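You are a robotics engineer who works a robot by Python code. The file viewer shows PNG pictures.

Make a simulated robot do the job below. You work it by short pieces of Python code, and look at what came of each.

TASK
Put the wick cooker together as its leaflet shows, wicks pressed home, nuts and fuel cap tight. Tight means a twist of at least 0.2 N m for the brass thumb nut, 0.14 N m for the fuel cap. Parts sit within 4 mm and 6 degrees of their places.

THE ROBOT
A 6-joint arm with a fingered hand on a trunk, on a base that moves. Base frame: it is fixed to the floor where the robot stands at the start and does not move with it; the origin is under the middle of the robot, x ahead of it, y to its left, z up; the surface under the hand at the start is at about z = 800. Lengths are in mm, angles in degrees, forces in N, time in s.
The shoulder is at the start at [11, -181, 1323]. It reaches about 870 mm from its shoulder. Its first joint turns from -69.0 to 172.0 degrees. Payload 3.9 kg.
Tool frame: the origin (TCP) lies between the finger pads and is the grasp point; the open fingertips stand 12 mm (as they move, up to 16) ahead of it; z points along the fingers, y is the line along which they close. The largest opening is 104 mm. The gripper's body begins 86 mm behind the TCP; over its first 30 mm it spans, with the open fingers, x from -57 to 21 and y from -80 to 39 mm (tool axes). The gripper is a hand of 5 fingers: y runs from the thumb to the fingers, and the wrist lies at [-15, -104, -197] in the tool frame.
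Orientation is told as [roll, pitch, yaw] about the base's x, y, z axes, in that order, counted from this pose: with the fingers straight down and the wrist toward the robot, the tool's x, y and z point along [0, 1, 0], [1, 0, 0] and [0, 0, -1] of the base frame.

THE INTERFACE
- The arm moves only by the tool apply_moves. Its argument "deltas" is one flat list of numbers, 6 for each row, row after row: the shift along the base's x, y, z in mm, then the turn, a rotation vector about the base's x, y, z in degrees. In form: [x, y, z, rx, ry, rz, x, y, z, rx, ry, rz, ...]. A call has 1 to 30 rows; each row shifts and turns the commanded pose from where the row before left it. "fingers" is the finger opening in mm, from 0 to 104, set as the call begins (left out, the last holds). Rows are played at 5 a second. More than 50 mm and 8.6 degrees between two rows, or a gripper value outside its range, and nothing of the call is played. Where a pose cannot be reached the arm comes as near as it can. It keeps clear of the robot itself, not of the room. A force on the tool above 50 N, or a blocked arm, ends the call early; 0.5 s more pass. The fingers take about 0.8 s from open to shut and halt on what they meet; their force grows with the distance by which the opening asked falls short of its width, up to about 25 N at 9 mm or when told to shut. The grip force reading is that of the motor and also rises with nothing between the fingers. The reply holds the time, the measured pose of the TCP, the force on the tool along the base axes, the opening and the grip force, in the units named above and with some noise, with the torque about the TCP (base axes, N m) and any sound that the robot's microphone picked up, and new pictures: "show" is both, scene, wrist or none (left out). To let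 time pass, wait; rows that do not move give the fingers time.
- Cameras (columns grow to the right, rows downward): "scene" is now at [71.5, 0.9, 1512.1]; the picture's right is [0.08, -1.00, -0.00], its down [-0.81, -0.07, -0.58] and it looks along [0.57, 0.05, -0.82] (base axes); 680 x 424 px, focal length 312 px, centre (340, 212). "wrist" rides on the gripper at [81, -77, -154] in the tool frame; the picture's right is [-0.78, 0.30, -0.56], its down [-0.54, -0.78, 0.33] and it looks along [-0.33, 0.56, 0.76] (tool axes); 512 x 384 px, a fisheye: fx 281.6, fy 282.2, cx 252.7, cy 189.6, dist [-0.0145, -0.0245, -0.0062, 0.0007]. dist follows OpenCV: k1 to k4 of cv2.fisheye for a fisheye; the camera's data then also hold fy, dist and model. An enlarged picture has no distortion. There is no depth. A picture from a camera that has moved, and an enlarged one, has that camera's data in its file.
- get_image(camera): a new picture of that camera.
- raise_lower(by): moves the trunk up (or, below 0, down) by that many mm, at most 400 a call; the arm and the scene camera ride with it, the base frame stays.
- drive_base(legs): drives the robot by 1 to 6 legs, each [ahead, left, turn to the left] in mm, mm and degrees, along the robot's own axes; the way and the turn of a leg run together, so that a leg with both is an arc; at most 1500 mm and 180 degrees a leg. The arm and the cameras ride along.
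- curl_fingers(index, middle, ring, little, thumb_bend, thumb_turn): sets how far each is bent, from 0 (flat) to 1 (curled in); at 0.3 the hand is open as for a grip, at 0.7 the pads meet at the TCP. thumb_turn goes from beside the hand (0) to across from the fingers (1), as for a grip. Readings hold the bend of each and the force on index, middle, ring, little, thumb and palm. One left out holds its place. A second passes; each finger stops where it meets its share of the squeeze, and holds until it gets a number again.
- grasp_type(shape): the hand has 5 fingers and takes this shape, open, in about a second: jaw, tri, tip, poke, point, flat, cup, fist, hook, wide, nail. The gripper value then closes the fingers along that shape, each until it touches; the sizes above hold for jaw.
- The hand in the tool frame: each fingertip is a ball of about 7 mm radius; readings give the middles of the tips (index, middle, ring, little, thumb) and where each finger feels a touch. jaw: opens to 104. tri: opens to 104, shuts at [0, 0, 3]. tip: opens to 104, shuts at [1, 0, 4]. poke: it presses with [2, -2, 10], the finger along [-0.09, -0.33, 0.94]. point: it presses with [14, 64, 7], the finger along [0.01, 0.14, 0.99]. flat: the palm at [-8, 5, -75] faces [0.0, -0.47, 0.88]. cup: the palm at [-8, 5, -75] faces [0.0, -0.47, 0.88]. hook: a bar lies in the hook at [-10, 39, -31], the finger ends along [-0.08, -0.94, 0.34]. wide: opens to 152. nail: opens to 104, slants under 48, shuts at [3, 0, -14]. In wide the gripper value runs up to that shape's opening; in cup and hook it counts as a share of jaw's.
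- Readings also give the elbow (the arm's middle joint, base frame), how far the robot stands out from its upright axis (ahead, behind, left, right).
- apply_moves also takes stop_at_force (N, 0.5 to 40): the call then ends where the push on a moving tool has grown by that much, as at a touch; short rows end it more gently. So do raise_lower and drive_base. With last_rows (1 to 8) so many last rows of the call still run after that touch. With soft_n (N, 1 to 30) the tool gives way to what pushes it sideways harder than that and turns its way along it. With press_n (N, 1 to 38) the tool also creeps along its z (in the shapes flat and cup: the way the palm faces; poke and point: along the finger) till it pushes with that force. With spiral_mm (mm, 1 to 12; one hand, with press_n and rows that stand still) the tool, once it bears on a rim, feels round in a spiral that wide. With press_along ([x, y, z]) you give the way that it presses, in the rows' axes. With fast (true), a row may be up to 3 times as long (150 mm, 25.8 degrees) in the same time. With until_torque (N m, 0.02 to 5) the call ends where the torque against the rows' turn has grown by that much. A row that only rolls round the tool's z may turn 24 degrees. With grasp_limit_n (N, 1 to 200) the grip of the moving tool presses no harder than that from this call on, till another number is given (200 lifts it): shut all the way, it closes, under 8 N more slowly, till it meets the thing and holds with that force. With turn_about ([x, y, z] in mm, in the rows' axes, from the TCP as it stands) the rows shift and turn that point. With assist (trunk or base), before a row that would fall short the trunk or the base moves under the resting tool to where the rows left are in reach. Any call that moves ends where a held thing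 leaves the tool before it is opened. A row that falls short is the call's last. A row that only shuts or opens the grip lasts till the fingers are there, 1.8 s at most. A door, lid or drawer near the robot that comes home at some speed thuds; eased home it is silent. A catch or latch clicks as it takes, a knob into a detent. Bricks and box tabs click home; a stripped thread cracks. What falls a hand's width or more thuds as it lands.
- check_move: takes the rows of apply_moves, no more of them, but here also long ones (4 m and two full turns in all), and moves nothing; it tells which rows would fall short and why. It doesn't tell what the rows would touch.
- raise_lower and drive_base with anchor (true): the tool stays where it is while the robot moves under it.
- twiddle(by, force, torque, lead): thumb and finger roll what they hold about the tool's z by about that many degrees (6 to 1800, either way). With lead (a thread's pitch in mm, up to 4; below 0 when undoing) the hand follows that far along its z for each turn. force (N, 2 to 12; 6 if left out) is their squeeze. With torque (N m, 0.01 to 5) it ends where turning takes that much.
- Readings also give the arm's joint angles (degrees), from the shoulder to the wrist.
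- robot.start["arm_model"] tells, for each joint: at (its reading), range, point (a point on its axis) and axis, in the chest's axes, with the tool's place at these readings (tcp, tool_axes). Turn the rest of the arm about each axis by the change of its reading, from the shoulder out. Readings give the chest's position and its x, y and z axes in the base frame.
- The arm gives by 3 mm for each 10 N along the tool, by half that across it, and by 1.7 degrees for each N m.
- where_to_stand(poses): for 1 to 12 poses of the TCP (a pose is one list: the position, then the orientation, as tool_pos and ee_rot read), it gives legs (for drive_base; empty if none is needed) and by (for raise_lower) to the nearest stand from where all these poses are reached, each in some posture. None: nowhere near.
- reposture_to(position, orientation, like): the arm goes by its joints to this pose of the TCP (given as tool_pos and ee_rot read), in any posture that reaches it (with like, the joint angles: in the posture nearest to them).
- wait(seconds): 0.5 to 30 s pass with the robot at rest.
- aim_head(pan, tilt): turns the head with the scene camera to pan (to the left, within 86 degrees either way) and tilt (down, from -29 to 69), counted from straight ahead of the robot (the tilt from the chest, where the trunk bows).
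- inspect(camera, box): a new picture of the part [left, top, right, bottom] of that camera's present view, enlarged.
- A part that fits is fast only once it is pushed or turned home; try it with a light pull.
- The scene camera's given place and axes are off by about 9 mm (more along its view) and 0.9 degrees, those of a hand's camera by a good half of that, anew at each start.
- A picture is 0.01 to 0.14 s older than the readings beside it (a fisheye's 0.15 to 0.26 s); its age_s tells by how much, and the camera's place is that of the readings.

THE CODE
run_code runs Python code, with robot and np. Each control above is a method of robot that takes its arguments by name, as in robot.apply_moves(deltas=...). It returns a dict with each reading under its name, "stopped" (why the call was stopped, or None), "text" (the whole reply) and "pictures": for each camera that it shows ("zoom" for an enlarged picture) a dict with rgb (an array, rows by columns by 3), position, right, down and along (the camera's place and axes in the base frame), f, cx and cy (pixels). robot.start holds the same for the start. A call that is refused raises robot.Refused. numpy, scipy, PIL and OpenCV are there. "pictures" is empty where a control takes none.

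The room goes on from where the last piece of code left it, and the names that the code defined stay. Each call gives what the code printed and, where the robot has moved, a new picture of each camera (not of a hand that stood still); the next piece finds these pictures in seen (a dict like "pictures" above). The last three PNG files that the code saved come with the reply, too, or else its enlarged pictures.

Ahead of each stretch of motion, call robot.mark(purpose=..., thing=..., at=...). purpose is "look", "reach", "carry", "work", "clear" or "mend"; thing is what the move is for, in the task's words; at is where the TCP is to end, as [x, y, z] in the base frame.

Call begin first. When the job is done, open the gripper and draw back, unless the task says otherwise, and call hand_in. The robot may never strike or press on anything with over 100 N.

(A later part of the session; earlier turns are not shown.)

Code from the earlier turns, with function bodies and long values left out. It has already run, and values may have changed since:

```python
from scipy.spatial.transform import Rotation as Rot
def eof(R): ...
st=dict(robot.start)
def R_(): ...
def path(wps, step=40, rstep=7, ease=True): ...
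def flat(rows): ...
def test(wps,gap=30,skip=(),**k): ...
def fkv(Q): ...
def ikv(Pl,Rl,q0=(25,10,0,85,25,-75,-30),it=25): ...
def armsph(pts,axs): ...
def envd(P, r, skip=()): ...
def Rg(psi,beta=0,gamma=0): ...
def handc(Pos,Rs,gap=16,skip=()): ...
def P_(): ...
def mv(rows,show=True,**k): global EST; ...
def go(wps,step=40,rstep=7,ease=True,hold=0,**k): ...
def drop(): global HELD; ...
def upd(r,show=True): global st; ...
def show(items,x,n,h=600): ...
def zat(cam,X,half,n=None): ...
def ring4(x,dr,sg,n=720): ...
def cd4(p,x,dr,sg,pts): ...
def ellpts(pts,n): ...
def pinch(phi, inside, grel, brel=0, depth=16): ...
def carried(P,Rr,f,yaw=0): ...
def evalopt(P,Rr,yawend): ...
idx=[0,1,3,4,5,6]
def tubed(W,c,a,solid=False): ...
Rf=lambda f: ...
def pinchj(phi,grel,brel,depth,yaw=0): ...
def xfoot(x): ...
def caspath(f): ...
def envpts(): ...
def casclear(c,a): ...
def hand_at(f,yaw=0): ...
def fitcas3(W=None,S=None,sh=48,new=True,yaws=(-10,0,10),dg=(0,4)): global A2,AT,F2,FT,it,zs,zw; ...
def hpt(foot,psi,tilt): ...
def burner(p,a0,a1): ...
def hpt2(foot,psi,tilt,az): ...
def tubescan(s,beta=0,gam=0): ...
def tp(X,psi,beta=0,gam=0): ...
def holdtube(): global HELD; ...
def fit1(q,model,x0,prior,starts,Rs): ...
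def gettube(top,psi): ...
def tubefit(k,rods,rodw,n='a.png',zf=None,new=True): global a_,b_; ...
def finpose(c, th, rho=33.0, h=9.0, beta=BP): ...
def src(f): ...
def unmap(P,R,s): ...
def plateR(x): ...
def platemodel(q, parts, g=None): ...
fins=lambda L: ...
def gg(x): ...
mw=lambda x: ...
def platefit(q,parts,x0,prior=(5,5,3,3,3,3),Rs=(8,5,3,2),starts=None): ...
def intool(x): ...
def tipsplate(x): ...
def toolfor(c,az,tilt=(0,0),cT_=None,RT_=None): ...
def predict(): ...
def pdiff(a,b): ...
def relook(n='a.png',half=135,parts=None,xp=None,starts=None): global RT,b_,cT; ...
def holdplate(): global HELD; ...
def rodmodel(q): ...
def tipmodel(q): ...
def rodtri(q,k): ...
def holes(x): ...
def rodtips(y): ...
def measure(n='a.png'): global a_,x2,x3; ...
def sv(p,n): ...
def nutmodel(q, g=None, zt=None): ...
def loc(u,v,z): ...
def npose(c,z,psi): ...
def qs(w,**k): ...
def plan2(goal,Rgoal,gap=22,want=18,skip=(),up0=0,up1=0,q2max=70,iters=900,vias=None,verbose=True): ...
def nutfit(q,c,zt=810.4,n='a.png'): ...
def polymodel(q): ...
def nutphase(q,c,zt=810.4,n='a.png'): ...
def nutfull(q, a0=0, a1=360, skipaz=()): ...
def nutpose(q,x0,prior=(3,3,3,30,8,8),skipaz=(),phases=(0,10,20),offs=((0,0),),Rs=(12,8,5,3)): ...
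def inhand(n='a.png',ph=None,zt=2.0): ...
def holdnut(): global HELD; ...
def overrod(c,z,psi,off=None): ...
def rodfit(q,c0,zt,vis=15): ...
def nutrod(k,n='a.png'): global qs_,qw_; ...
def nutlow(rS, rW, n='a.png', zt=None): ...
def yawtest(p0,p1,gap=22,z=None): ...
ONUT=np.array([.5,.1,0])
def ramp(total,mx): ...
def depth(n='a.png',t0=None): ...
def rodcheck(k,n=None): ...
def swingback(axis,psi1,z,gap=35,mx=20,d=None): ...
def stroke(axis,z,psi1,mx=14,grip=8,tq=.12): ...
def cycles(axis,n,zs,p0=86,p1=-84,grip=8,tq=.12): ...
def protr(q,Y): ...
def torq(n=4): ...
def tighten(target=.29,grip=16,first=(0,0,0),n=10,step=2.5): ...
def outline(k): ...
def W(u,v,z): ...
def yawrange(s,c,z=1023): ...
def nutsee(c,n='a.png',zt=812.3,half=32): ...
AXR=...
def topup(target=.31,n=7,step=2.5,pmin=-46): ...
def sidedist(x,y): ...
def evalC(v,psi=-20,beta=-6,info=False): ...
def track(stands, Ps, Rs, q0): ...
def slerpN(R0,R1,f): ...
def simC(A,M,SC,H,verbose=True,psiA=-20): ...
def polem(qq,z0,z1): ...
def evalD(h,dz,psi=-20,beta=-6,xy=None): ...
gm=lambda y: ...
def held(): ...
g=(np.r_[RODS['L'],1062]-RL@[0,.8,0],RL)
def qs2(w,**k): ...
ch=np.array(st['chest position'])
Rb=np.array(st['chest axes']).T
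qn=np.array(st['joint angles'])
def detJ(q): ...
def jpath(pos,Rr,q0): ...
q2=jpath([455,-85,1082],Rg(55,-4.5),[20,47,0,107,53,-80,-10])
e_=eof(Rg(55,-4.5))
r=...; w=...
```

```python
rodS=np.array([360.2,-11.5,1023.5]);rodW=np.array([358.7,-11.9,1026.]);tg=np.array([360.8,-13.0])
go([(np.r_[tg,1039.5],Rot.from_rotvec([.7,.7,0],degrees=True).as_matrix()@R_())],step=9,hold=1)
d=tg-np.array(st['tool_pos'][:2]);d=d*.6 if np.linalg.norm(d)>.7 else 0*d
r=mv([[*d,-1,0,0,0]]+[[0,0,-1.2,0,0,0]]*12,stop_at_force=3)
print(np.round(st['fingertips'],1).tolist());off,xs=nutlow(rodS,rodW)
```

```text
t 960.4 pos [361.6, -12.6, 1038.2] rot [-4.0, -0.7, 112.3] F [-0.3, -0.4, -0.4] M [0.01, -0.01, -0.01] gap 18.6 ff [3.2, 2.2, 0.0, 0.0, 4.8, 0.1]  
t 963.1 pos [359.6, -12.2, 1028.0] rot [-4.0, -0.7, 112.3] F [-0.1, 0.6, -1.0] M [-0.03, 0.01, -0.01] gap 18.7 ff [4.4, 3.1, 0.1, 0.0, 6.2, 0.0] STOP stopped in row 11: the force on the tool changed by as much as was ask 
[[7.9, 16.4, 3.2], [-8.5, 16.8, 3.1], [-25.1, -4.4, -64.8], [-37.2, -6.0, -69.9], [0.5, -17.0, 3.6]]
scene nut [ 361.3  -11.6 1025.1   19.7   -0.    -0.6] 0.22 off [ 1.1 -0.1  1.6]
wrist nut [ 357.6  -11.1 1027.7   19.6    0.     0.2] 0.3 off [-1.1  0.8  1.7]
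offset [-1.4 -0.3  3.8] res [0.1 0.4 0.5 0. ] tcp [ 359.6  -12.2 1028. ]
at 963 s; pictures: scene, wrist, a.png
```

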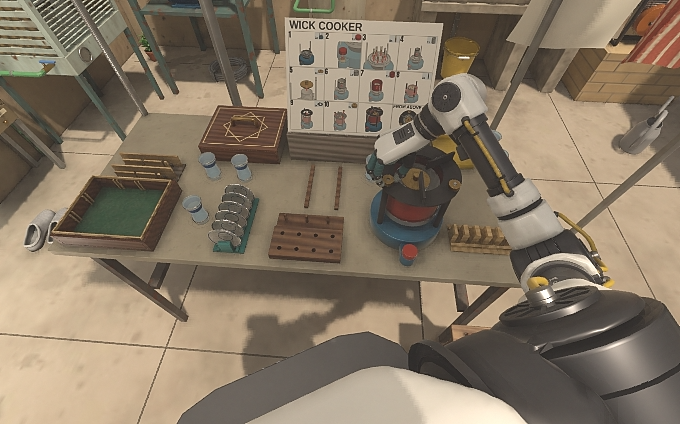

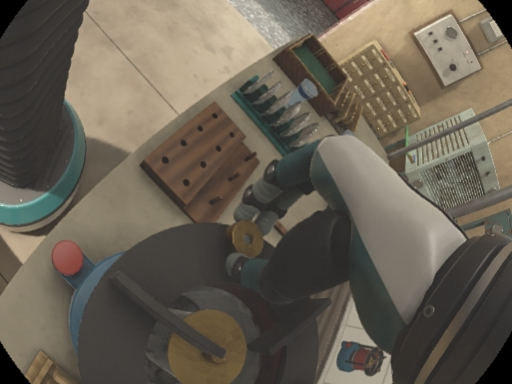

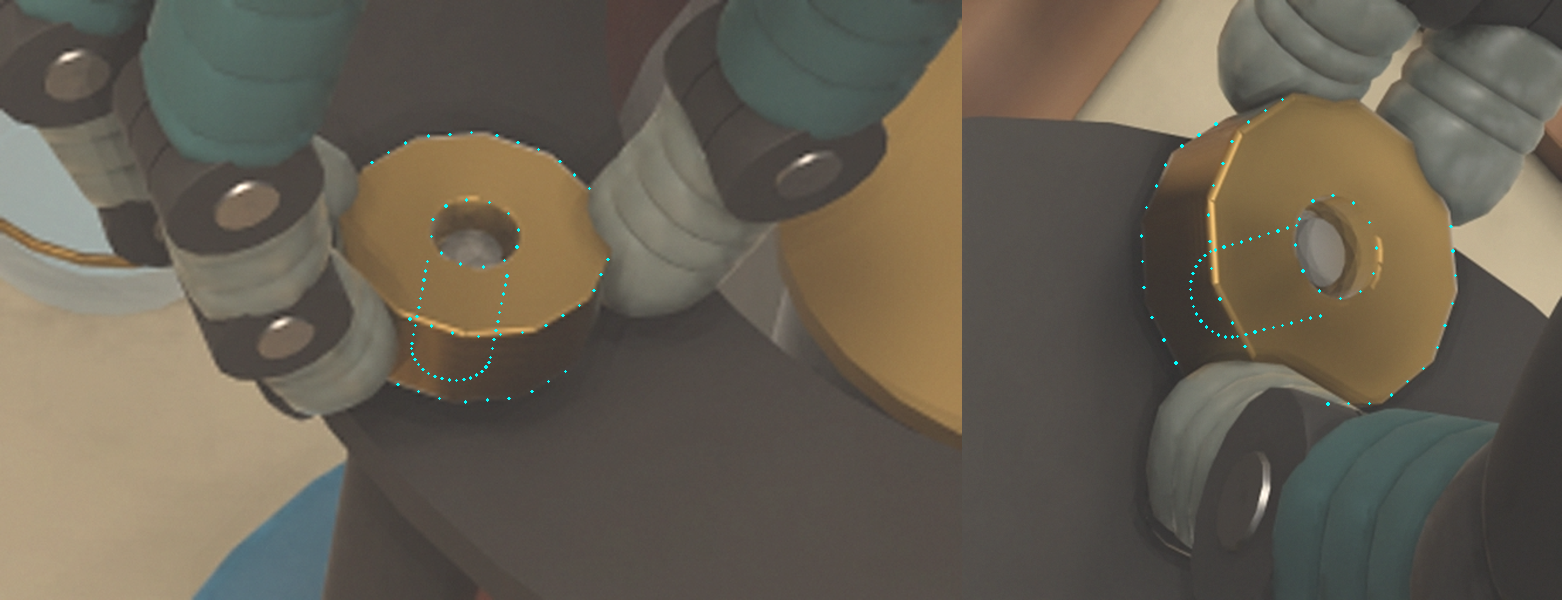

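```python
drop();AXL=np.array([359.4,-12.2]);yawtest(118,-38,gap=35,z=1022.5)
robot.mark(purpose='work',thing='brass thumb nut',at=[*map(float,AXL),1022.])
depth.zt=-.5;depth('b.png',-2.7)
a=ramp(-36-112.3,12);rows=[[0,0,-.9,0,0,0]]+[[0,0,0,0,0,w_] for w_ in a]
tx=robot.check_move(deltas=flat(np.array(rows,float)))['text'];print(tx[:100])
if tx.startswith('every'):
    r=mv(rows,until_torque=.15,fast=True);print('out of reach' in r['text'],np.round(st['fingertips'],1).tolist());depth(t0=-2.3)
```

```text
hand [18.0, 18.0, 18.0, 18.0, 18.0, 19.0, 20.0, 21.0, 20.0, 19.0, 18.0, 18.0, 18.0, 18.0, 18.0, 18.0, 18.0]
118 (18, 'casing', 'hand34', [23, 39, 0, 98, 79, -105, -62])
98 (18, 'casing', 'hand34', [14, 44, 0, 107, 76, -90, -43])
79 (18, 'casing', 'hand34', [7, 47, 0, 115, 66, -79, -22])
60 (20, 'casing', 'hand34', [3, 44, 0, 120, 49, -77, 0])
40 (20, 'casing', 'hand10', [3, 34, 0, 123, 30, -84, 15])
20 (18, 'casing', 'hand10', [6, 21, 0, 123, 9, -93, 24])
1 (18, 'casing', 'hand10', [10, 10, 0, 118, -11, -98, 32])
-18 (18, 'casing', 'hand0', [14, 3, 0, 112, -27, -102, 43])
-38 (18, 'casing', 'hand0', [19, -1, 0, 104, -38, -107, 58])
nut [ 357.5  -11.4 1028.1   19.5   -0.     0.1] 0.3 in tool [ 1.7  1.6 -0.2] tip over nut -2.79 0.43
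every row is in reach
fingertips at the last pose, as now bent (base frame): [[378.0, -17.0, 1023.0]
t 966.5 pos [358.3, -11.7, 1027.3] rot [-4.1, -0.8, -36.5] F [-3.0, 1.4, 1.5] M [0.02, 0.02, 0.01] gap 17.3 ff [3.9, 3.5, 0.0, 0.1, 8.1, 0.0]  
False [[9.8, 16.0, 4.0], [-8.9, 15.8, 4.1], [-25.1, -4.4, -64.8], [-37.2, -6.0, -69.9], [-0.9, -18.4, 2.9]]
nut [ 358.2  -13.5 1027.4   55.9    0.2    0.4] 0.18 in tool [-1.5  1.   0. ] tip over nut -2.27 0.28
at 966 s; pictures: scene, wrist, b.png, a.png
```

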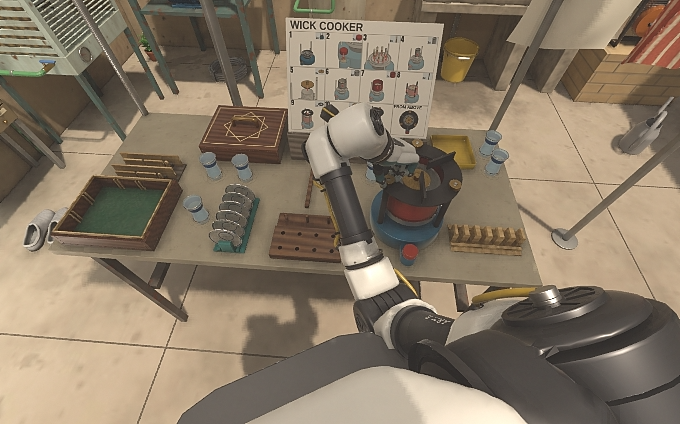

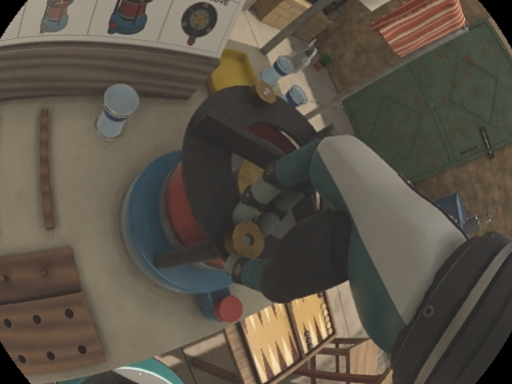

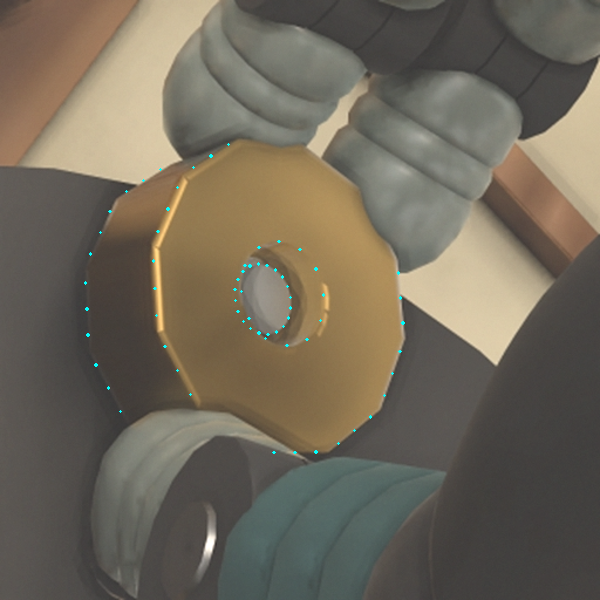

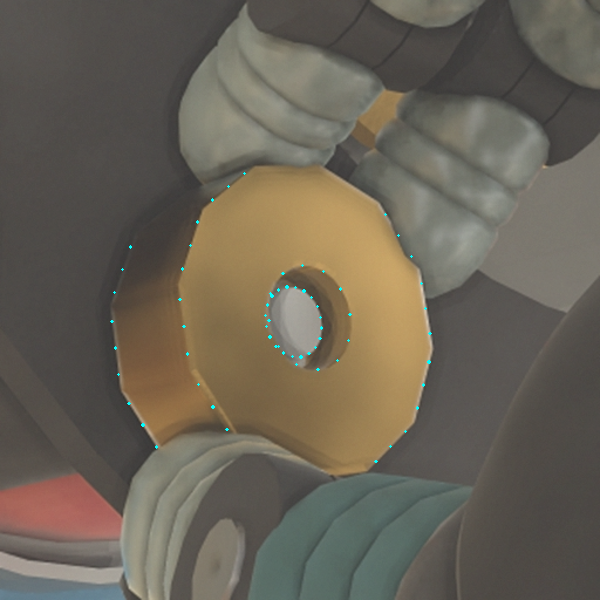

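```python
def swingback(axis,psi1,z,gap=35,mx=20,d=None):
    tgt=np.r_[axis,z]-Rg(psi1)@ONUT;psi0=eof(R_())[2];a=ramp(psi1-psi0,mx)
    e=(Rot.from_matrix(Rg(psi0))*Rot.from_matrix(R_()).inv()).as_rotvec(degrees=True);e*=1. if np.linalg.norm(e)>1.5 else .4
    if d is None: d=tgt-(np.array(st['tool_pos'])-np.array(st['wrist_force'])*[.15,.15,.3]);d*=swingback.k
    rows=[[0]*6]+[[*(d*(.6 if i==0 else .4 if i==1 else 0)),*(e[:2]*(i==0)),w] for i,w in enumerate(a)]
    r=mv(rows,fingers=gap,fast=True,show=False)
    if 'out of reach' in r['text']: r['stopped']='short'
    return r
swingback.k=.7;AXL=np.array([358.9,-11.9])
res=cycles(AXL,4,[1025.8,1025.3,1024.8,1024.3],p0=117,p1=-38,tq=.15);print(res)
print(np.round(st['fingertips'],1).tolist());depth(t0=-.2)
```

```text
back [ 359.5  -12.7 1027. ] [ 1.1 -0.9 -0.4] 0.0
t 973.7 pos [358.5, -13.2, 1025.6] rot [0.0, -0.8, -38.1] F [-2.0, -1.0, -1.0] M [0.03, -0.04, 0.01] gap 19.6 ff [3.0, 3.7, 0.1, 0.0, 7.5, 0.0]  
  back [ 359.9  -11.6 1026. ] [-0.2  0.8 -0.6] 0.1
t 980.8 pos [358.5, -13.3, 1025.5] rot [0.3, -0.3, -38.2] F [-2.5, -2.3, -0.2] M [0.03, -0.01, 0.02] gap 17.3 ff [4.9, 3.5, 0.1, 0.0, 7.8, 0.1]  
  back [ 360.1  -11.2 1024.3] [ 0.3  0.1 -0.1] 0.1
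t 987.8 pos [358.7, -13.6, 1025.5] rot [-0.1, -0.5, -38.2] F [-1.3, -2.2, -0.4] M [-0.04, -0.02, 0.04] gap 17.0 ff [5.8, 3.3, 0.0, 0.1, 7.2, 0.0]  
  back [ 359.4  -11.8 1023.5] [-0.8  0.5 -0.1] 0.1
t 995.1 pos [358.7, -12.5, 1025.2] rot [0.1, 0.1, -38.4] F [-1.3, -3.7, 0.6] M [0.01, 0.01, 0.05] gap 19.7 ff [3.0, 5.5, 0.1, 0.0, 6.7, 0.0]  
ok
[[7.7, 14.8, 3.2], [-9.3, 14.0, 3.7], [-24.9, -4.3, -65.9], [-37.2, -4.9, -70.8], [-1.5, -20.0, 2.6]]
nut [ 357.1  -13.9 1025.9   27.2   -0.1    0.2] 0.17 in tool [-2.1 -0.3 -0.7] tip over nut -0.1 0.0
at 995 s; pictures: scene, wrist, a.png
```

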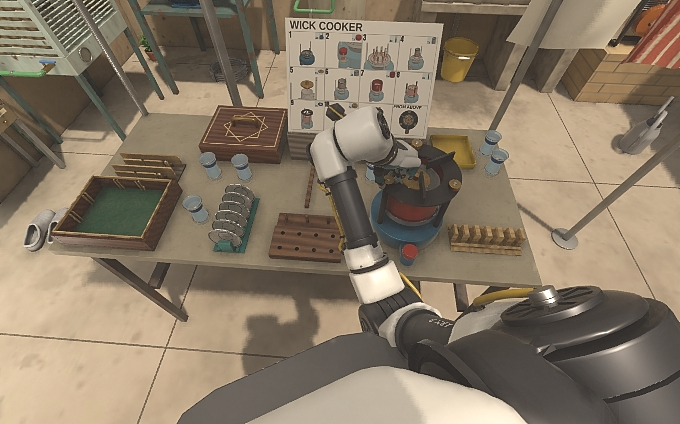

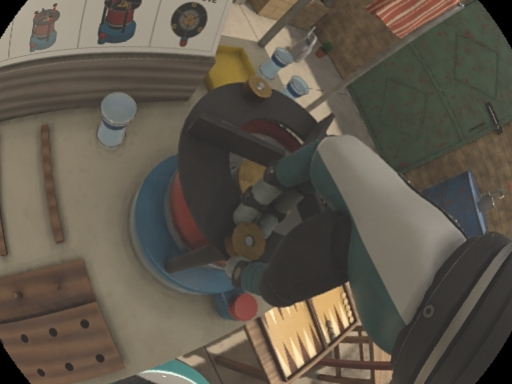

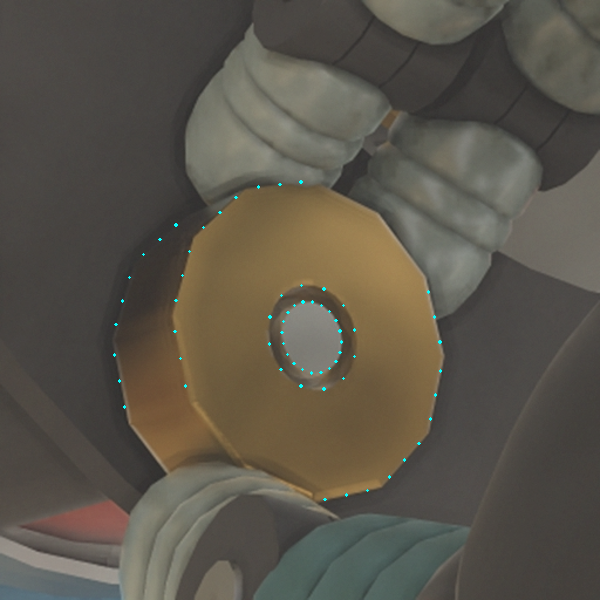

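```python
AXL=np.array([358.6,-12.3])
res=cycles(AXL,6,[1023.8,1023.3,1022.9,1022.6,1022.5,1022.5],p0=117,p1=-38,tq=.14);print(res)
print(np.round(st['fingertips'],1).tolist());depth(t0=1.8)
```

```text
back [ 360.   -10.9 1023.4] [ 0.  -0.7  0.3] 0.1
t 1002.1 pos [357.9, -13.3, 1025.0] rot [-0.3, 0.1, -38.3] F [-5.0, -1.6, 0.1] M [0.0, 0.04, 0.02] gap 17.0 ff [3.1, 3.5, 0.1, 0.0, 8.8, 0.1]  
  back [ 359.7  -11.3 1023.7] [ 0.  -0.3 -0.5] 0.1
t 1009.7 pos [358.0, -12.6, 1023.2] rot [0.1, -0.4, -38.2] F [-3.0, 0.5, 1.1] M [-0.01, 0.04, 0.0] gap 17.5 ff [4.4, 4.0, 0.0, 0.0, 8.8, 0.1]  
  back [ 358.6  -12.7 1024.9] [ 0.  -0.3  0. ] 0.1
t 1016.3 pos [358.0, -12.0, 1022.5] rot [0.1, 0.4, -38.5] F [-0.7, -1.5, 0.1] M [-0.02, -0.03, 0.04] gap 19.7 ff [5.3, 5.1, 0.1, 0.0, 6.3, 0.0]  
  back [ 360.1  -11.3 1022.6] [-0.2 -0.1  0.4] 0.0
t 1023.4 pos [357.7, -13.6, 1021.4] rot [0.4, 0.2, -38.3] F [-3.3, 0.5, 1.2] M [0.04, 0.01, 0.07] gap 20.3 ff [2.3, 3.1, 0.1, 0.1, 8.0, 0.1]  
  back [ 359.1  -12.6 1021.9] [0.9 0.3 0.4] 0.1
t 1030.6 pos [357.2, -13.3, 1022.5] rot [-0.3, -0.2, -38.1] F [-3.6, -1.5, 0.0] M [0.0, 0.04, 0.07] gap 18.5 ff [2.9, 2.3, 0.0, 0.1, 8.7, 0.0]  
  back [ 360.3  -11.3 1023.9] [ 0.8 -0.7 -0.9] 0.1
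t 1037.7 pos [359.4, -18.1, 1020.9] rot [0.1, -0.3, -2.1] F [2.0, -6.8, 0.2] M [0.01, -0.04, 0.05] gap 7.8 ff [4.0, 0.0, 0.0, 0.1, 9.1, 0.0] STOP stopped in row 13: the torque grew by the amount asked; the commanded  
stopped in row 13: the torque grew by the amount asked; the commanded pose is now the measured one
stop
[[9.3, 12.6, 3.3], [-9.0, 4.9, 2.2], [-25.0, -3.7, -66.2], [-35.9, -5.6, -69.9], [-8.4, -7.1, -0.5]]
nut [ 358.4  -13.2 1023.6   19.8    0.2    0.2] 0.4 in tool [ 4.9 -1.1 -2.7] tip over nut 2.52 0.32
at 1038 s; pictures: scene, wrist, a.png
```

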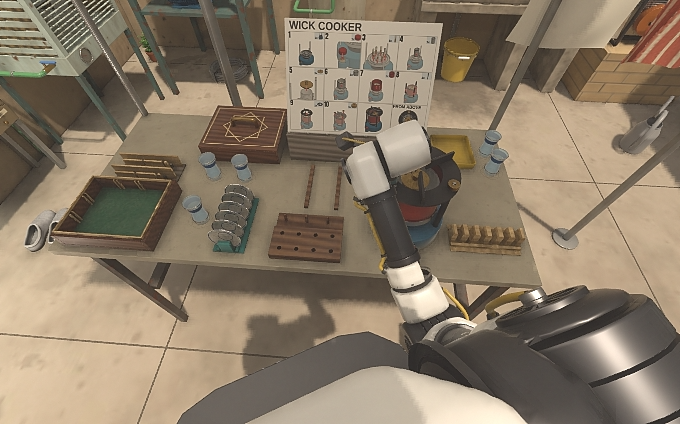

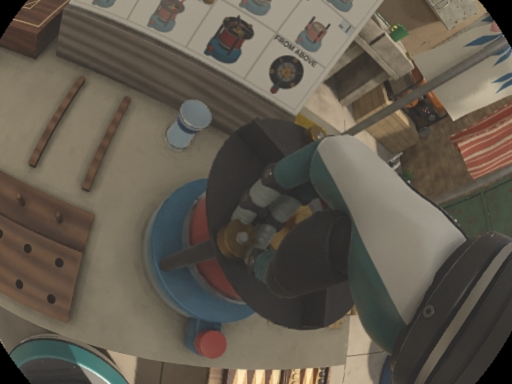

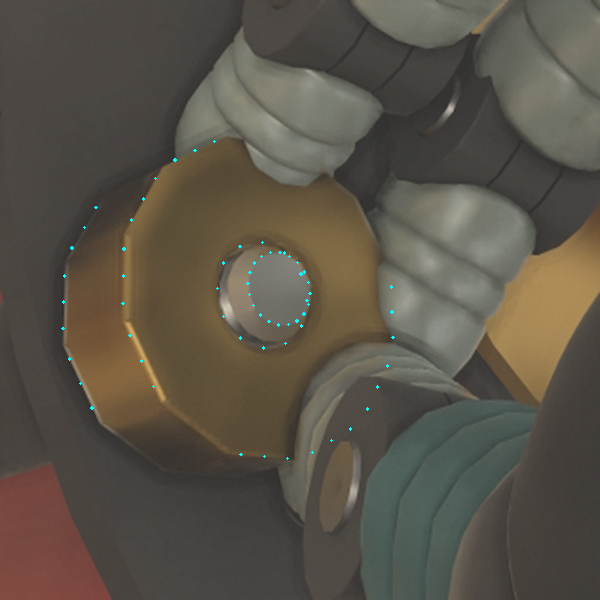

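```python
swingback.k=.9
r=swingback(AXL,35,1022.3);print(st['tool_pos'],st['ee_rot'],st['wrist_force'],st['finger forces'])
d=(np.r_[AXL,1022.2]-Rg(35)@[0,.1,0]-np.array(st['tool_pos']))*.7
r=mv([[*d,0,0,0]]+[[0]*6]*3,fingers=0,grasp_limit_n=20);print(np.round(st['fingertips'],1)[[0,1,4]].tolist());depth(t0=2.5)
```

```text
[361.8, -11.3, 1023.2] [0.1, -0.2, 35.0] [-0.2, -0.4, 0.7] [0.0, 0.0, 0.0, 0.0, 0.0, 0.0]
t 1042.0 pos [359.7, -13.2, 1022.5] rot [0.0, -0.3, 35.0] F [0.84, 0.01, 0.84] M [-0.01, -0.24, -0.06] gap 17.1 ff [0.0, 0.5, 0.0, 0.0, 0.0, 0.1]  
[[9.0, 17.1, 4.3], [-8.7, 11.8, 5.1], [0.6, -18.6, 3.0]]
nut [ 360.6  -11.7 1022.2   19.7   -0.1    0.5] 0.2 in tool [ 0.4  2.9 -0.1] tip over nut 2.43 0.24
at 1042 s; pictures: scene, wrist, a.png
```

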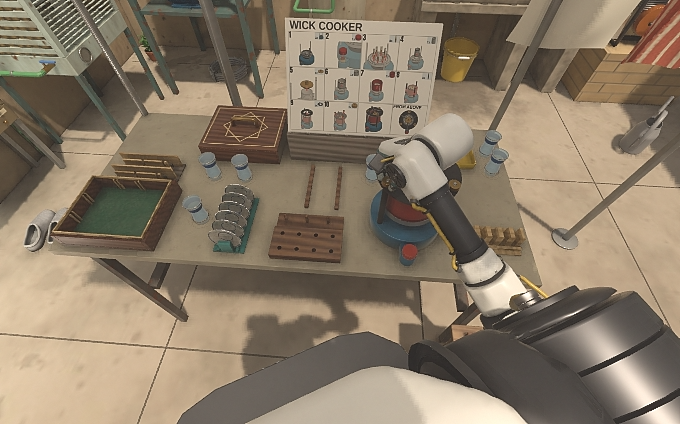

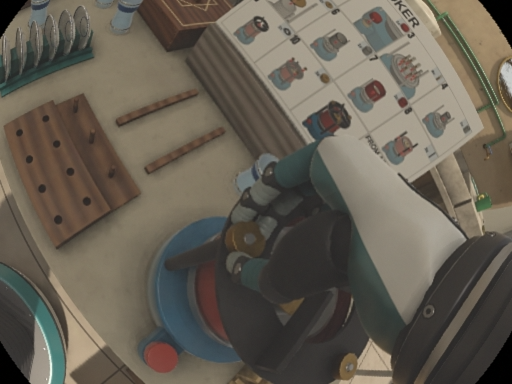

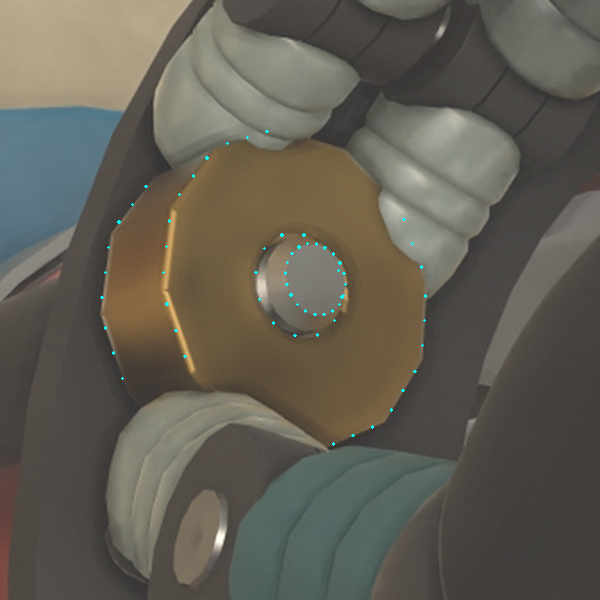

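```python
for i in range(2):
    r=upd(robot.wait(seconds=.5));print(np.round(st['fingertips'],1)[[0,1,4]].tolist(),st['gripper_force'],r.get('touch'))
depth(t0=2.5)
```

```text
t 1042.6 pos [358.7, -12.8, 1021.3] rot [0.0, -0.2, 35.0] F [0.98, -0.49, 0.8] M [-0.01, -0.04, 0.01] gap 13.2 ff [6.6, 7.6, 0.0, 0.1, 10.4, 0.0]  
[[9.9, 11.0, 3.0], [-9.5, 10.6, 2.9], [-0.5, -12.9, 1.9]] 14.0 [[8.7, 10.4, 2.9], [-7.5, 10.1, 3.5], None, None, [0.2, -11.0, 1.6]]
t 1043.1 pos [358.7, -12.7, 1021.4] rot [0.1, -0.2, 35.1] F [-0.33, -0.59, 0.76] M [-0.03, 0.0, 0.05] gap 12.1 ff [8.2, 9.0, 0.0, 0.1, 11.9, 0.0]  
[[9.1, 11.9, 4.1], [-9.5, 10.6, 2.9], [-0.5, -12.9, 1.9]] 14.2 [[8.8, 10.9, 4.0], [-8.0, 10.7, 3.1], None, None, [-1.4, -12.1, 1.7]]
nut [ 358.8  -13.1 1022.4   18.2   -0.3    0.5] 0.34 in tool [ 0.3  0.6 -0.4] tip over nut 2.49 0.34
at 1043 s; pictures: scene, wrist, a.png
```

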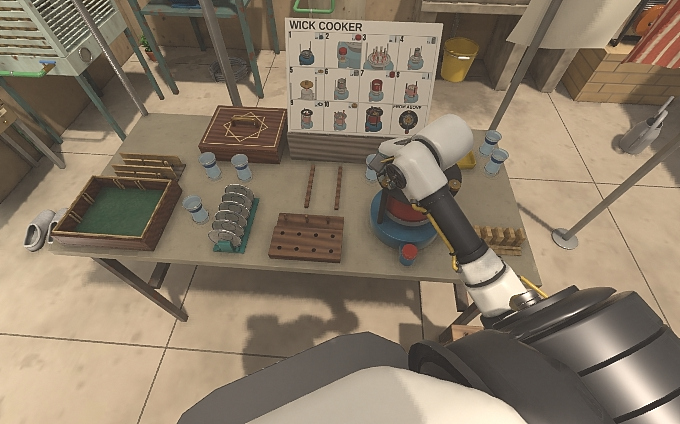

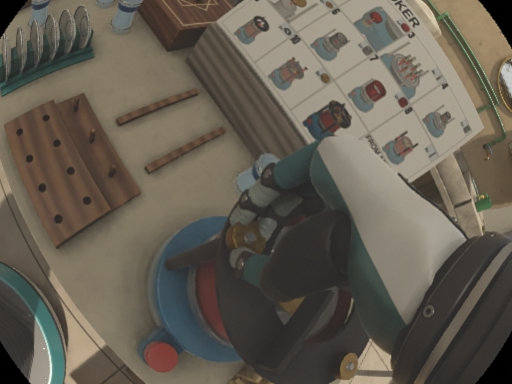

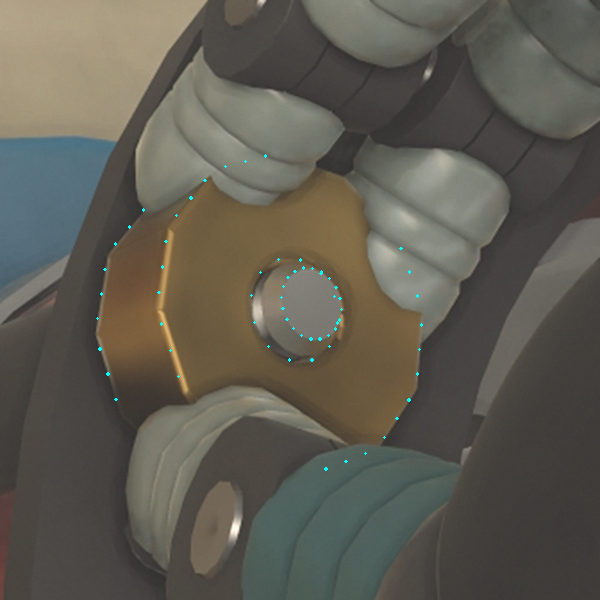

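```python
r=mv([[0,0,0,0,0,-3.]]*2,grasp_limit_n=13,until_torque=.3);print(np.round(st['fingertips'],1)[[0,1,4]].tolist());depth(t0=2.5)
topup(target=.3,n=4,step=3,pmin=-38);depth(t0=2.5)
```

```text
t 1044.0 pos [357.9, -12.3, 1022.5] rot [0.2, -0.2, 29.3] F [-1.4, 1.8, -0.3] M [0.03, -0.02, 0.11] gap 10.6 ff [9.5, 7.1, 0.1, 0.0, 11.8, 0.0]  
[[9.2, 11.0, 3.8], [-9.1, 11.3, 3.6], [-2.5, -13.8, 2.2]]
nut [ 359.7  -12.1 1024.1   16.8    0.2    0.5] 0.3 in tool [-0.7  1.6 -1.6] tip over nut 2.46 0.33
26.2 M 0.07 F [-0.8, 1.5, 0.7] [ 9.6  8.1 11.6] [[9.2, 11.0, 3.8], [-9.1, 11.3, 3.6], [-2.5, -13.8, 2.2]]  
23.5 M 0.13 F [-0.6, 1.0, -0.1] [10.7  8.6 12.1] [[9.2, 11.0, 3.8], [-9.1, 11.3, 3.6], [-1.8, -12.9, 2.1]]  
20.4 M 0.15 F [-1.4, 2.5, 0.5] [11.2  7.8 12.5] [[9.2, 11.0, 3.8], [-9.7, 12.0, 4.0], [-1.8, -12.9, 2.1]]  
17.6 M 0.24 F [0.3, 3.8, -0.3] [12.7  8.4 12.6] [[9.2, 11.0, 3.8], [-9.7, 12.0, 4.0], [-2.7, -13.0, 2.3]]  
nut [ 359.6  -13.1 1023.3   14.2    0.     0.4] 0.38 in tool [-1.3  1.5 -0.8] tip over nut 2.43 0.39
at 1046 s; pictures: scene, wrist, a.png
```

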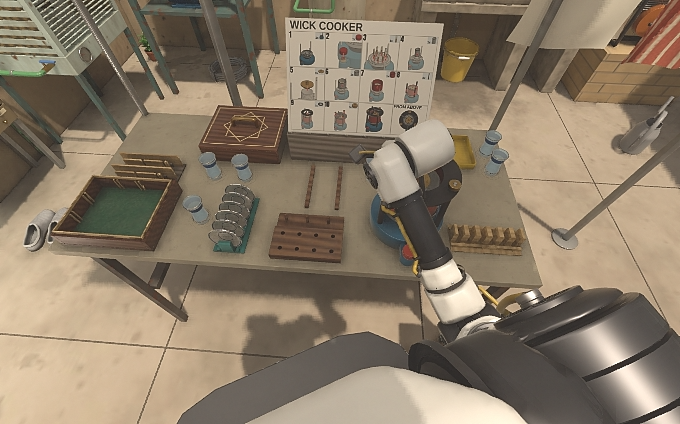

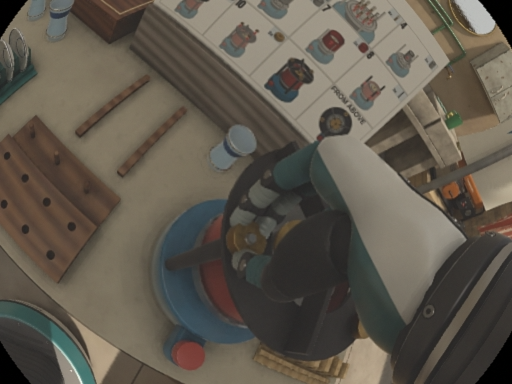

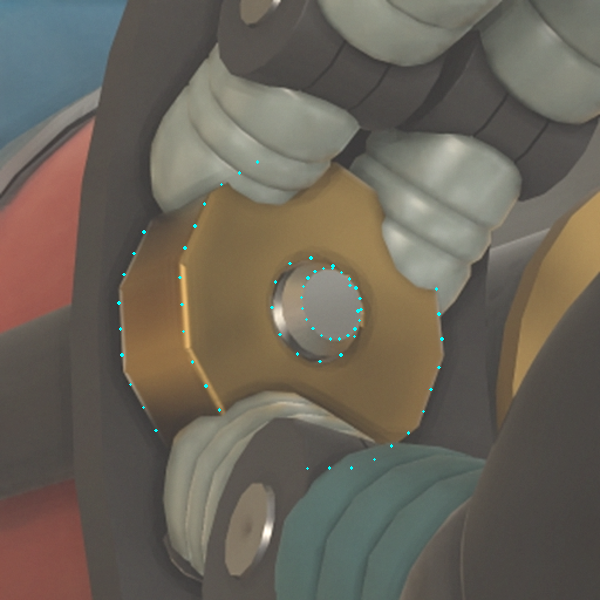

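```python
for i in range(6):
    r=mv([[0,0,0,0,0,-3.]],show=False);M1=st['moment'][2];r=upd(robot.wait(seconds=.5),False);M2=st['moment'][2]
    print(np.round(eof(R_())[2],1),'M',M1,M2,'F',r.get('mean force'),np.round(st['finger forces'],1)[[0,1,4]],np.round(st['fingertips'],1)[[0,1,4]].tolist(),r.get('sound',''));depth(t0=2.5)
    if (M1+M2)/2>=.31 or np.abs(st['wrist_force']).max()>7.5: break
```

```text
14.1 M 0.03 -0.03 F [1.5, -9.32, 3.59] [9.3 9.4 8.6] [[9.9, 14.1, 4.8], [-9.7, 4.4, 1.8], [-2.7, -10.6, 1.6]] 
nut [ 359.1  -12.3 1023.2   31.9    0.4    0.2] 0.54 in tool [ 1.7  1.5 -0.6] tip over nut 2.44 0.35
10.8 M -0.06 -0.06 F [1.52, -7.95, 2.56] [ 8.7  7.1 10.6] [[9.9, 14.1, 4.8], [-9.2, 6.1, 2.9], [-4.1, -10.6, 1.6]] 
nut [ 358.   -11.4 1024.4   15.1    0.     0.2] 0.48 in tool [ 3.8  0.7 -2. ] tip over nut 2.4 0.31
at 1049 s; pictures: scene, wrist, a.png
```

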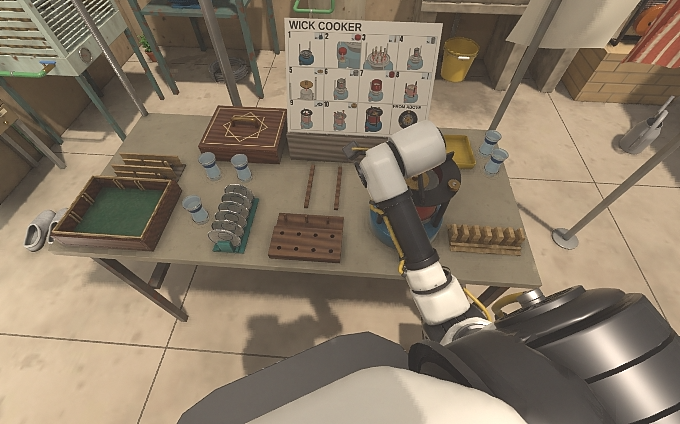

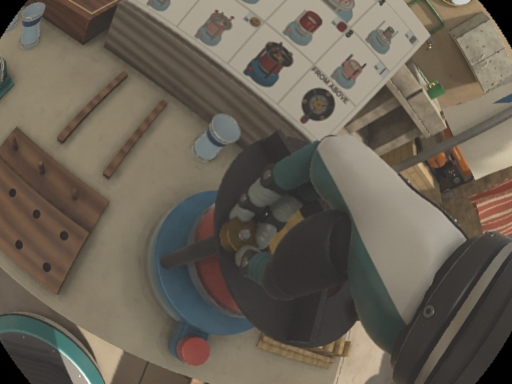

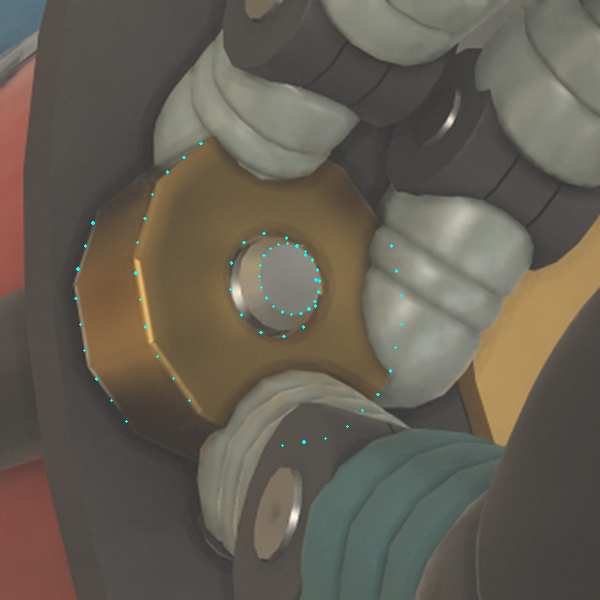

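```python
robot.mark(purpose='mend',thing='brass thumb nut',at=[*map(float,AXL),1022.])
swingback.k=.5
r=swingback(AXL,45,1022.3);print(st['tool_pos'],st['ee_rot'],st['wrist_force'],st['finger forces'],np.round(st['fingertips'],1)[[0,1,4]].tolist())
depth(t0=2.5)
q=zat('scene',[*AXR+[2,0],1020],9);x,e,m=nutpose(q,[*AXR+[2,0],1020.5,0,0,0],prior=(5,5,.05,30,.1,.1),offs=((0,0),(3,0),(-3,0),(0,3),(0,-3)));print('nut R',x.round(1),e);show([(q,m)],x,'b.png',400)
```

```text
[358.0, -11.1, 1023.0] [0.1, 0.5, 45.4] [-0.1, 1.0, 0.2] [0.0, 0.1, 0.0, 0.0, 0.1, 0.0] [[8.3, 24.3, 4.2], [-8.9, 24.1, 3.8], [-0.1, -25.7, 3.5]]
nut [ 357.   -11.3 1024.2   16.1   -0.1    0.2] 0.23 in tool [ 2.1  0.1 -1.5] tip over nut 2.4 0.31
nut R [ 386.9 -163.5 1020.5   26.6   -0.     0. ] 0.9998180955173905
at 1052 s; pictures: scene, wrist, a.png, b.png
```

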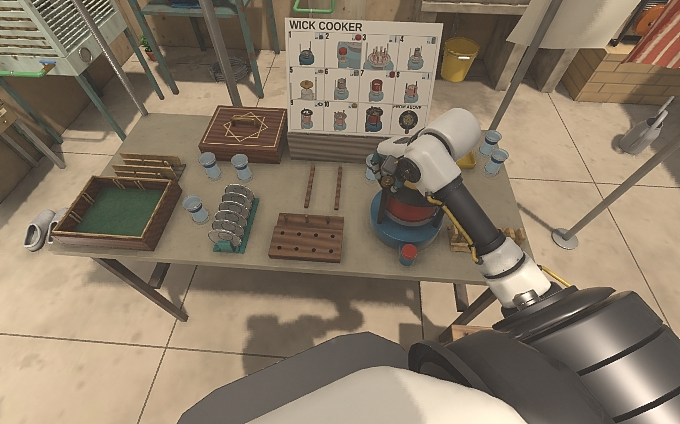

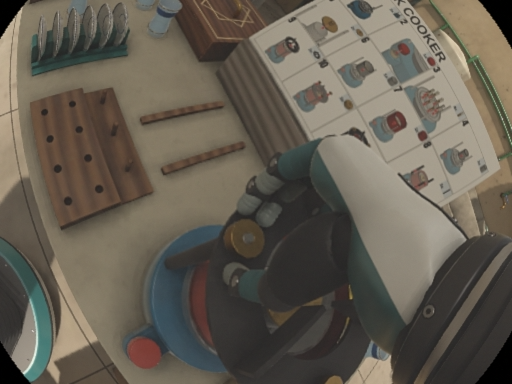

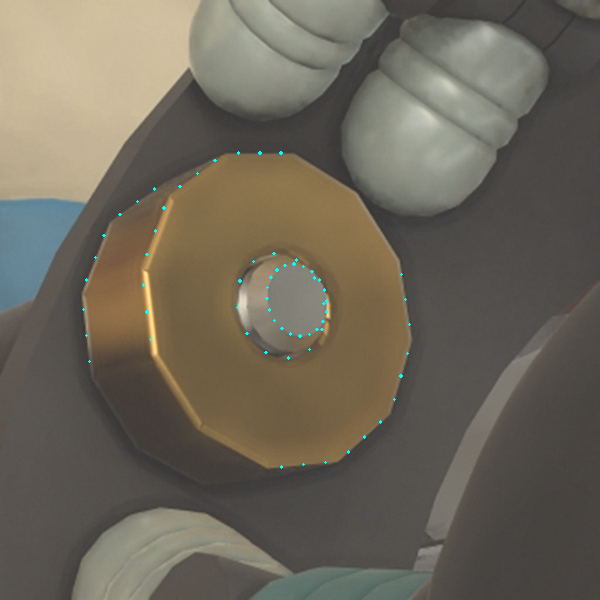

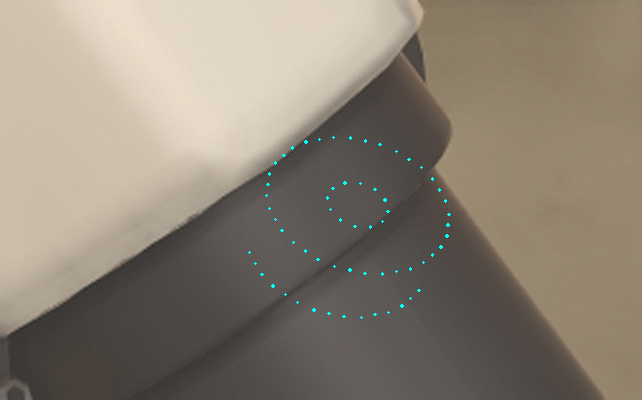

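```python
d=R_()@[1.5,-.3,0]
r=mv([[d[0],d[1],-.7,0,0,0],[0]*6],show=False)
r=mv([[0]*6]*5,fingers=0,grasp_limit_n=8);print(np.round(st['fingertips'],1)[[0,1,4]].tolist(),r.get('touch'));depth(t0=2.5)
```

```text
t 1054.7 pos [357.6, -10.8, 1022.1] rot [0.1, 0.4, 45.4] F [-0.31, 0.02, 0.5] M [0.0, -0.02, 0.02] gap 13.4 ff [2.1, 2.6, 0.0, 0.0, 4.6, 0.1]  
[[9.4, 9.7, 3.7], [-9.0, 13.7, 3.0], [0.1, -14.7, 2.7]] [[7.9, 10.1, 3.9], [-7.9, 11.3, 2.8], None, None, [1.0, -12.2, 3.6]]
nut [ 359.7  -11.7 1022.6   16.     0.2    0.1] 0.47 in tool [-1.8  1.2 -0.5] tip over nut 2.36 0.35
at 1055 s; pictures: scene, wrist, a.png
```

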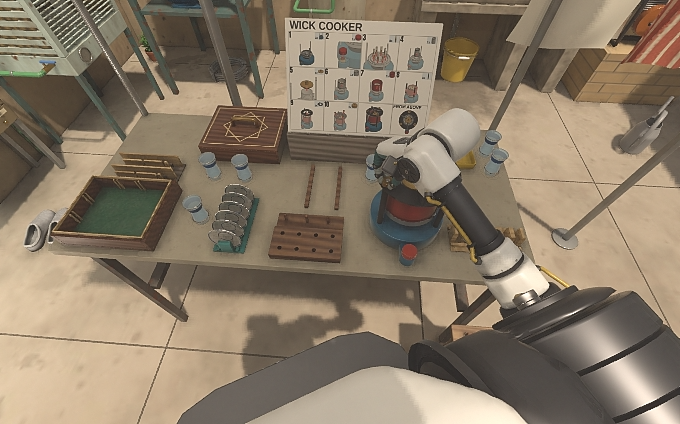

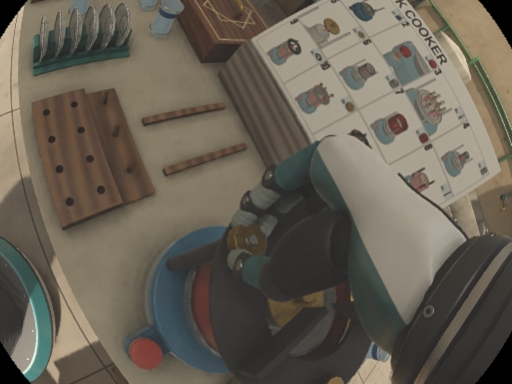

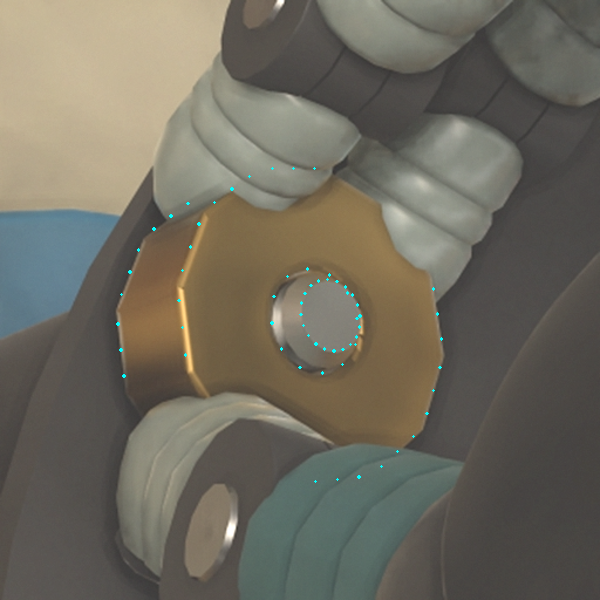

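```python
r=mv([[0]*6]*4,fingers=0,grasp_limit_n=22);print(np.round(st['fingertips'],1)[[0,1,4]].tolist(),st['gripper_force'],r.get('touch'))
r=upd(robot.wait(seconds=.5));print(np.round(st['fingertips'],1)[[0,1,4]].tolist(),st['gripper_force'],r.get('touch'));depth(t0=2.5)
```

```text
t 1056.0 pos [358.1, -12.7, 1022.2] rot [0.1, 0.1, 45.3] F [-0.89, -1.46, 1.07] M [0.01, 0.01, 0.04] gap 9.2 ff [9.9, 10.7, 0.0, 0.0, 16.8, 0.1]  
[[9.4, 9.7, 3.7], [-10.2, 11.1, 3.1], [0.4, -12.6, 3.2]] 22.0 [[9.0, 8.8, 3.9], [-8.7, 9.5, 2.9], None, None, [1.0, -11.7, 2.6]]
t 1056.5 pos [357.4, -12.1, 1020.7] rot [0.0, 0.0, 45.3] F [0.92, -2.84, 1.43] M [-0.07, 0.06, 0.0] gap 6.8 ff [10.9, 13.4, 0.1, 0.0, 20.0, 0.0]  
[[10.3, 8.5, 3.8], [-8.9, 9.5, 2.7], [0.4, -12.6, 3.2]] 22.3 [[10.3, 7.5, 4.3], [-7.5, 9.8, 2.4], None, None, [0.7, -12.4, 3.4]]
nut [ 357.6  -11.3 1022.7   20.8    0.1    0.4] 0.47 in tool [ 0.4  0.3 -0.5] tip over nut 2.27 0.32
at 1057 s; pictures: scene, wrist, a.png
```

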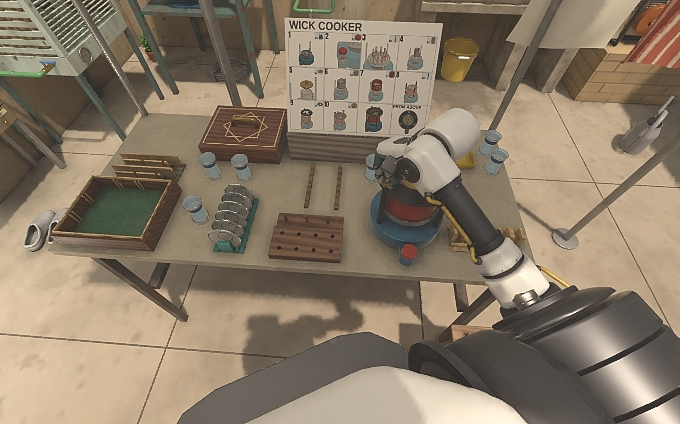

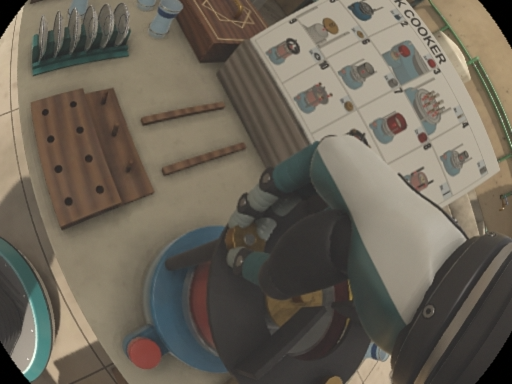

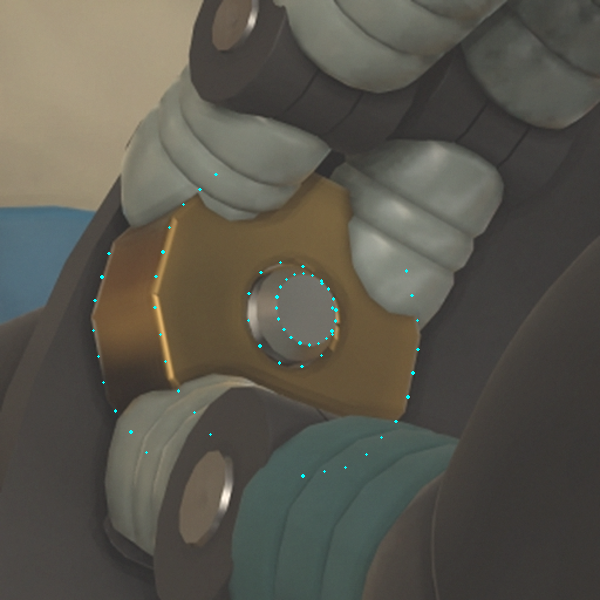

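```python
def phase(n='a.png',ph=None):
    # only the free side of the nut, the bore and the bottom edge
    psi=eof(R_())[2];c=P_()+R_()@[.4,.8,-.6];q=zat('wrist',c,28)
    x,e,m=nutpose(q,[*c,phase.last if ph is None else ph,0,0],prior=(4,4,.5,30,.3,.3),skipaz=[(psi+180,45),(psi,58),(psi-90,25)],phases=(-9,-3,3,9),offs=((0,0),(2,0),(-2,0),(0,2),(0,-2)),Rs=(16,10,6,3))
    show([(q,m)],x,n,500);phase.last=x[3];return round(x[3],1),round(e,2),(R_().T@(x[:3]-P_()))[:2].round(1).tolist()
phase.last=18;print(phase('b.png'))
robot.mark(purpose='work',thing='brass thumb nut',at=[*map(float,AXL),1022.])
for i in range(5):
    r=mv([[0,0,0,0,0,-4.]],show=False,grasp_limit_n=16);M1=st['moment'][2]
    print(np.round(eof(R_())[2],1),'M',M1,'F',st['wrist_force'],np.round(st['finger forces'],1)[[0,1,4]],np.round(st['fingertips'],1)[[0,1,4]].tolist(),phase())
    if M1>=.27 or np.abs(st['wrist_force']).max()>6.5: break
```

```text
(np.float64(21.9), np.float64(0.52), [0.5, 0.1])
41.4 M 0.02 F [0.4, -3.2, 0.3] [10.1 13.2 17.7] [[9.8, 8.1, 3.4], [-9.0, 11.0, 3.9], [-1.0, -12.8, 3.0]] (np.float64(19.4), np.float64(0.36), [-0.2, -0.5])
37.3 M -0.05 F [0.7, -2.6, 0.4] [10.1 13.  16.9] [[10.4, 6.6, 3.7], [-8.9, 11.9, 5.1], [-1.5, -13.6, 3.5]] (np.float64(22.7), np.float64(0.41), [-0.8, 2.8])
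33.4 M 0.07 F [0.6, -0.1, 1.1] [ 9.1 10.3 14.1] [[9.3, 8.0, 5.1], [-8.9, 11.9, 5.1], [-4.4, -12.7, 3.1]] (np.float64(29.5), np.float64(0.53), [2.4, 1.7])
29.5 M 0.1 F [-1.1, 0.1, 6.9] [0.  0.1 0.1] [[10.8, 6.9, 4.5], [-9.8, 12.8, 5.4], [-4.3, -12.0, 3.1]] (np.float64(41.8), np.float64(0.68), [0.3, 3.2])
at 1059 s; pictures: scene, wrist, b.png, a.png
```

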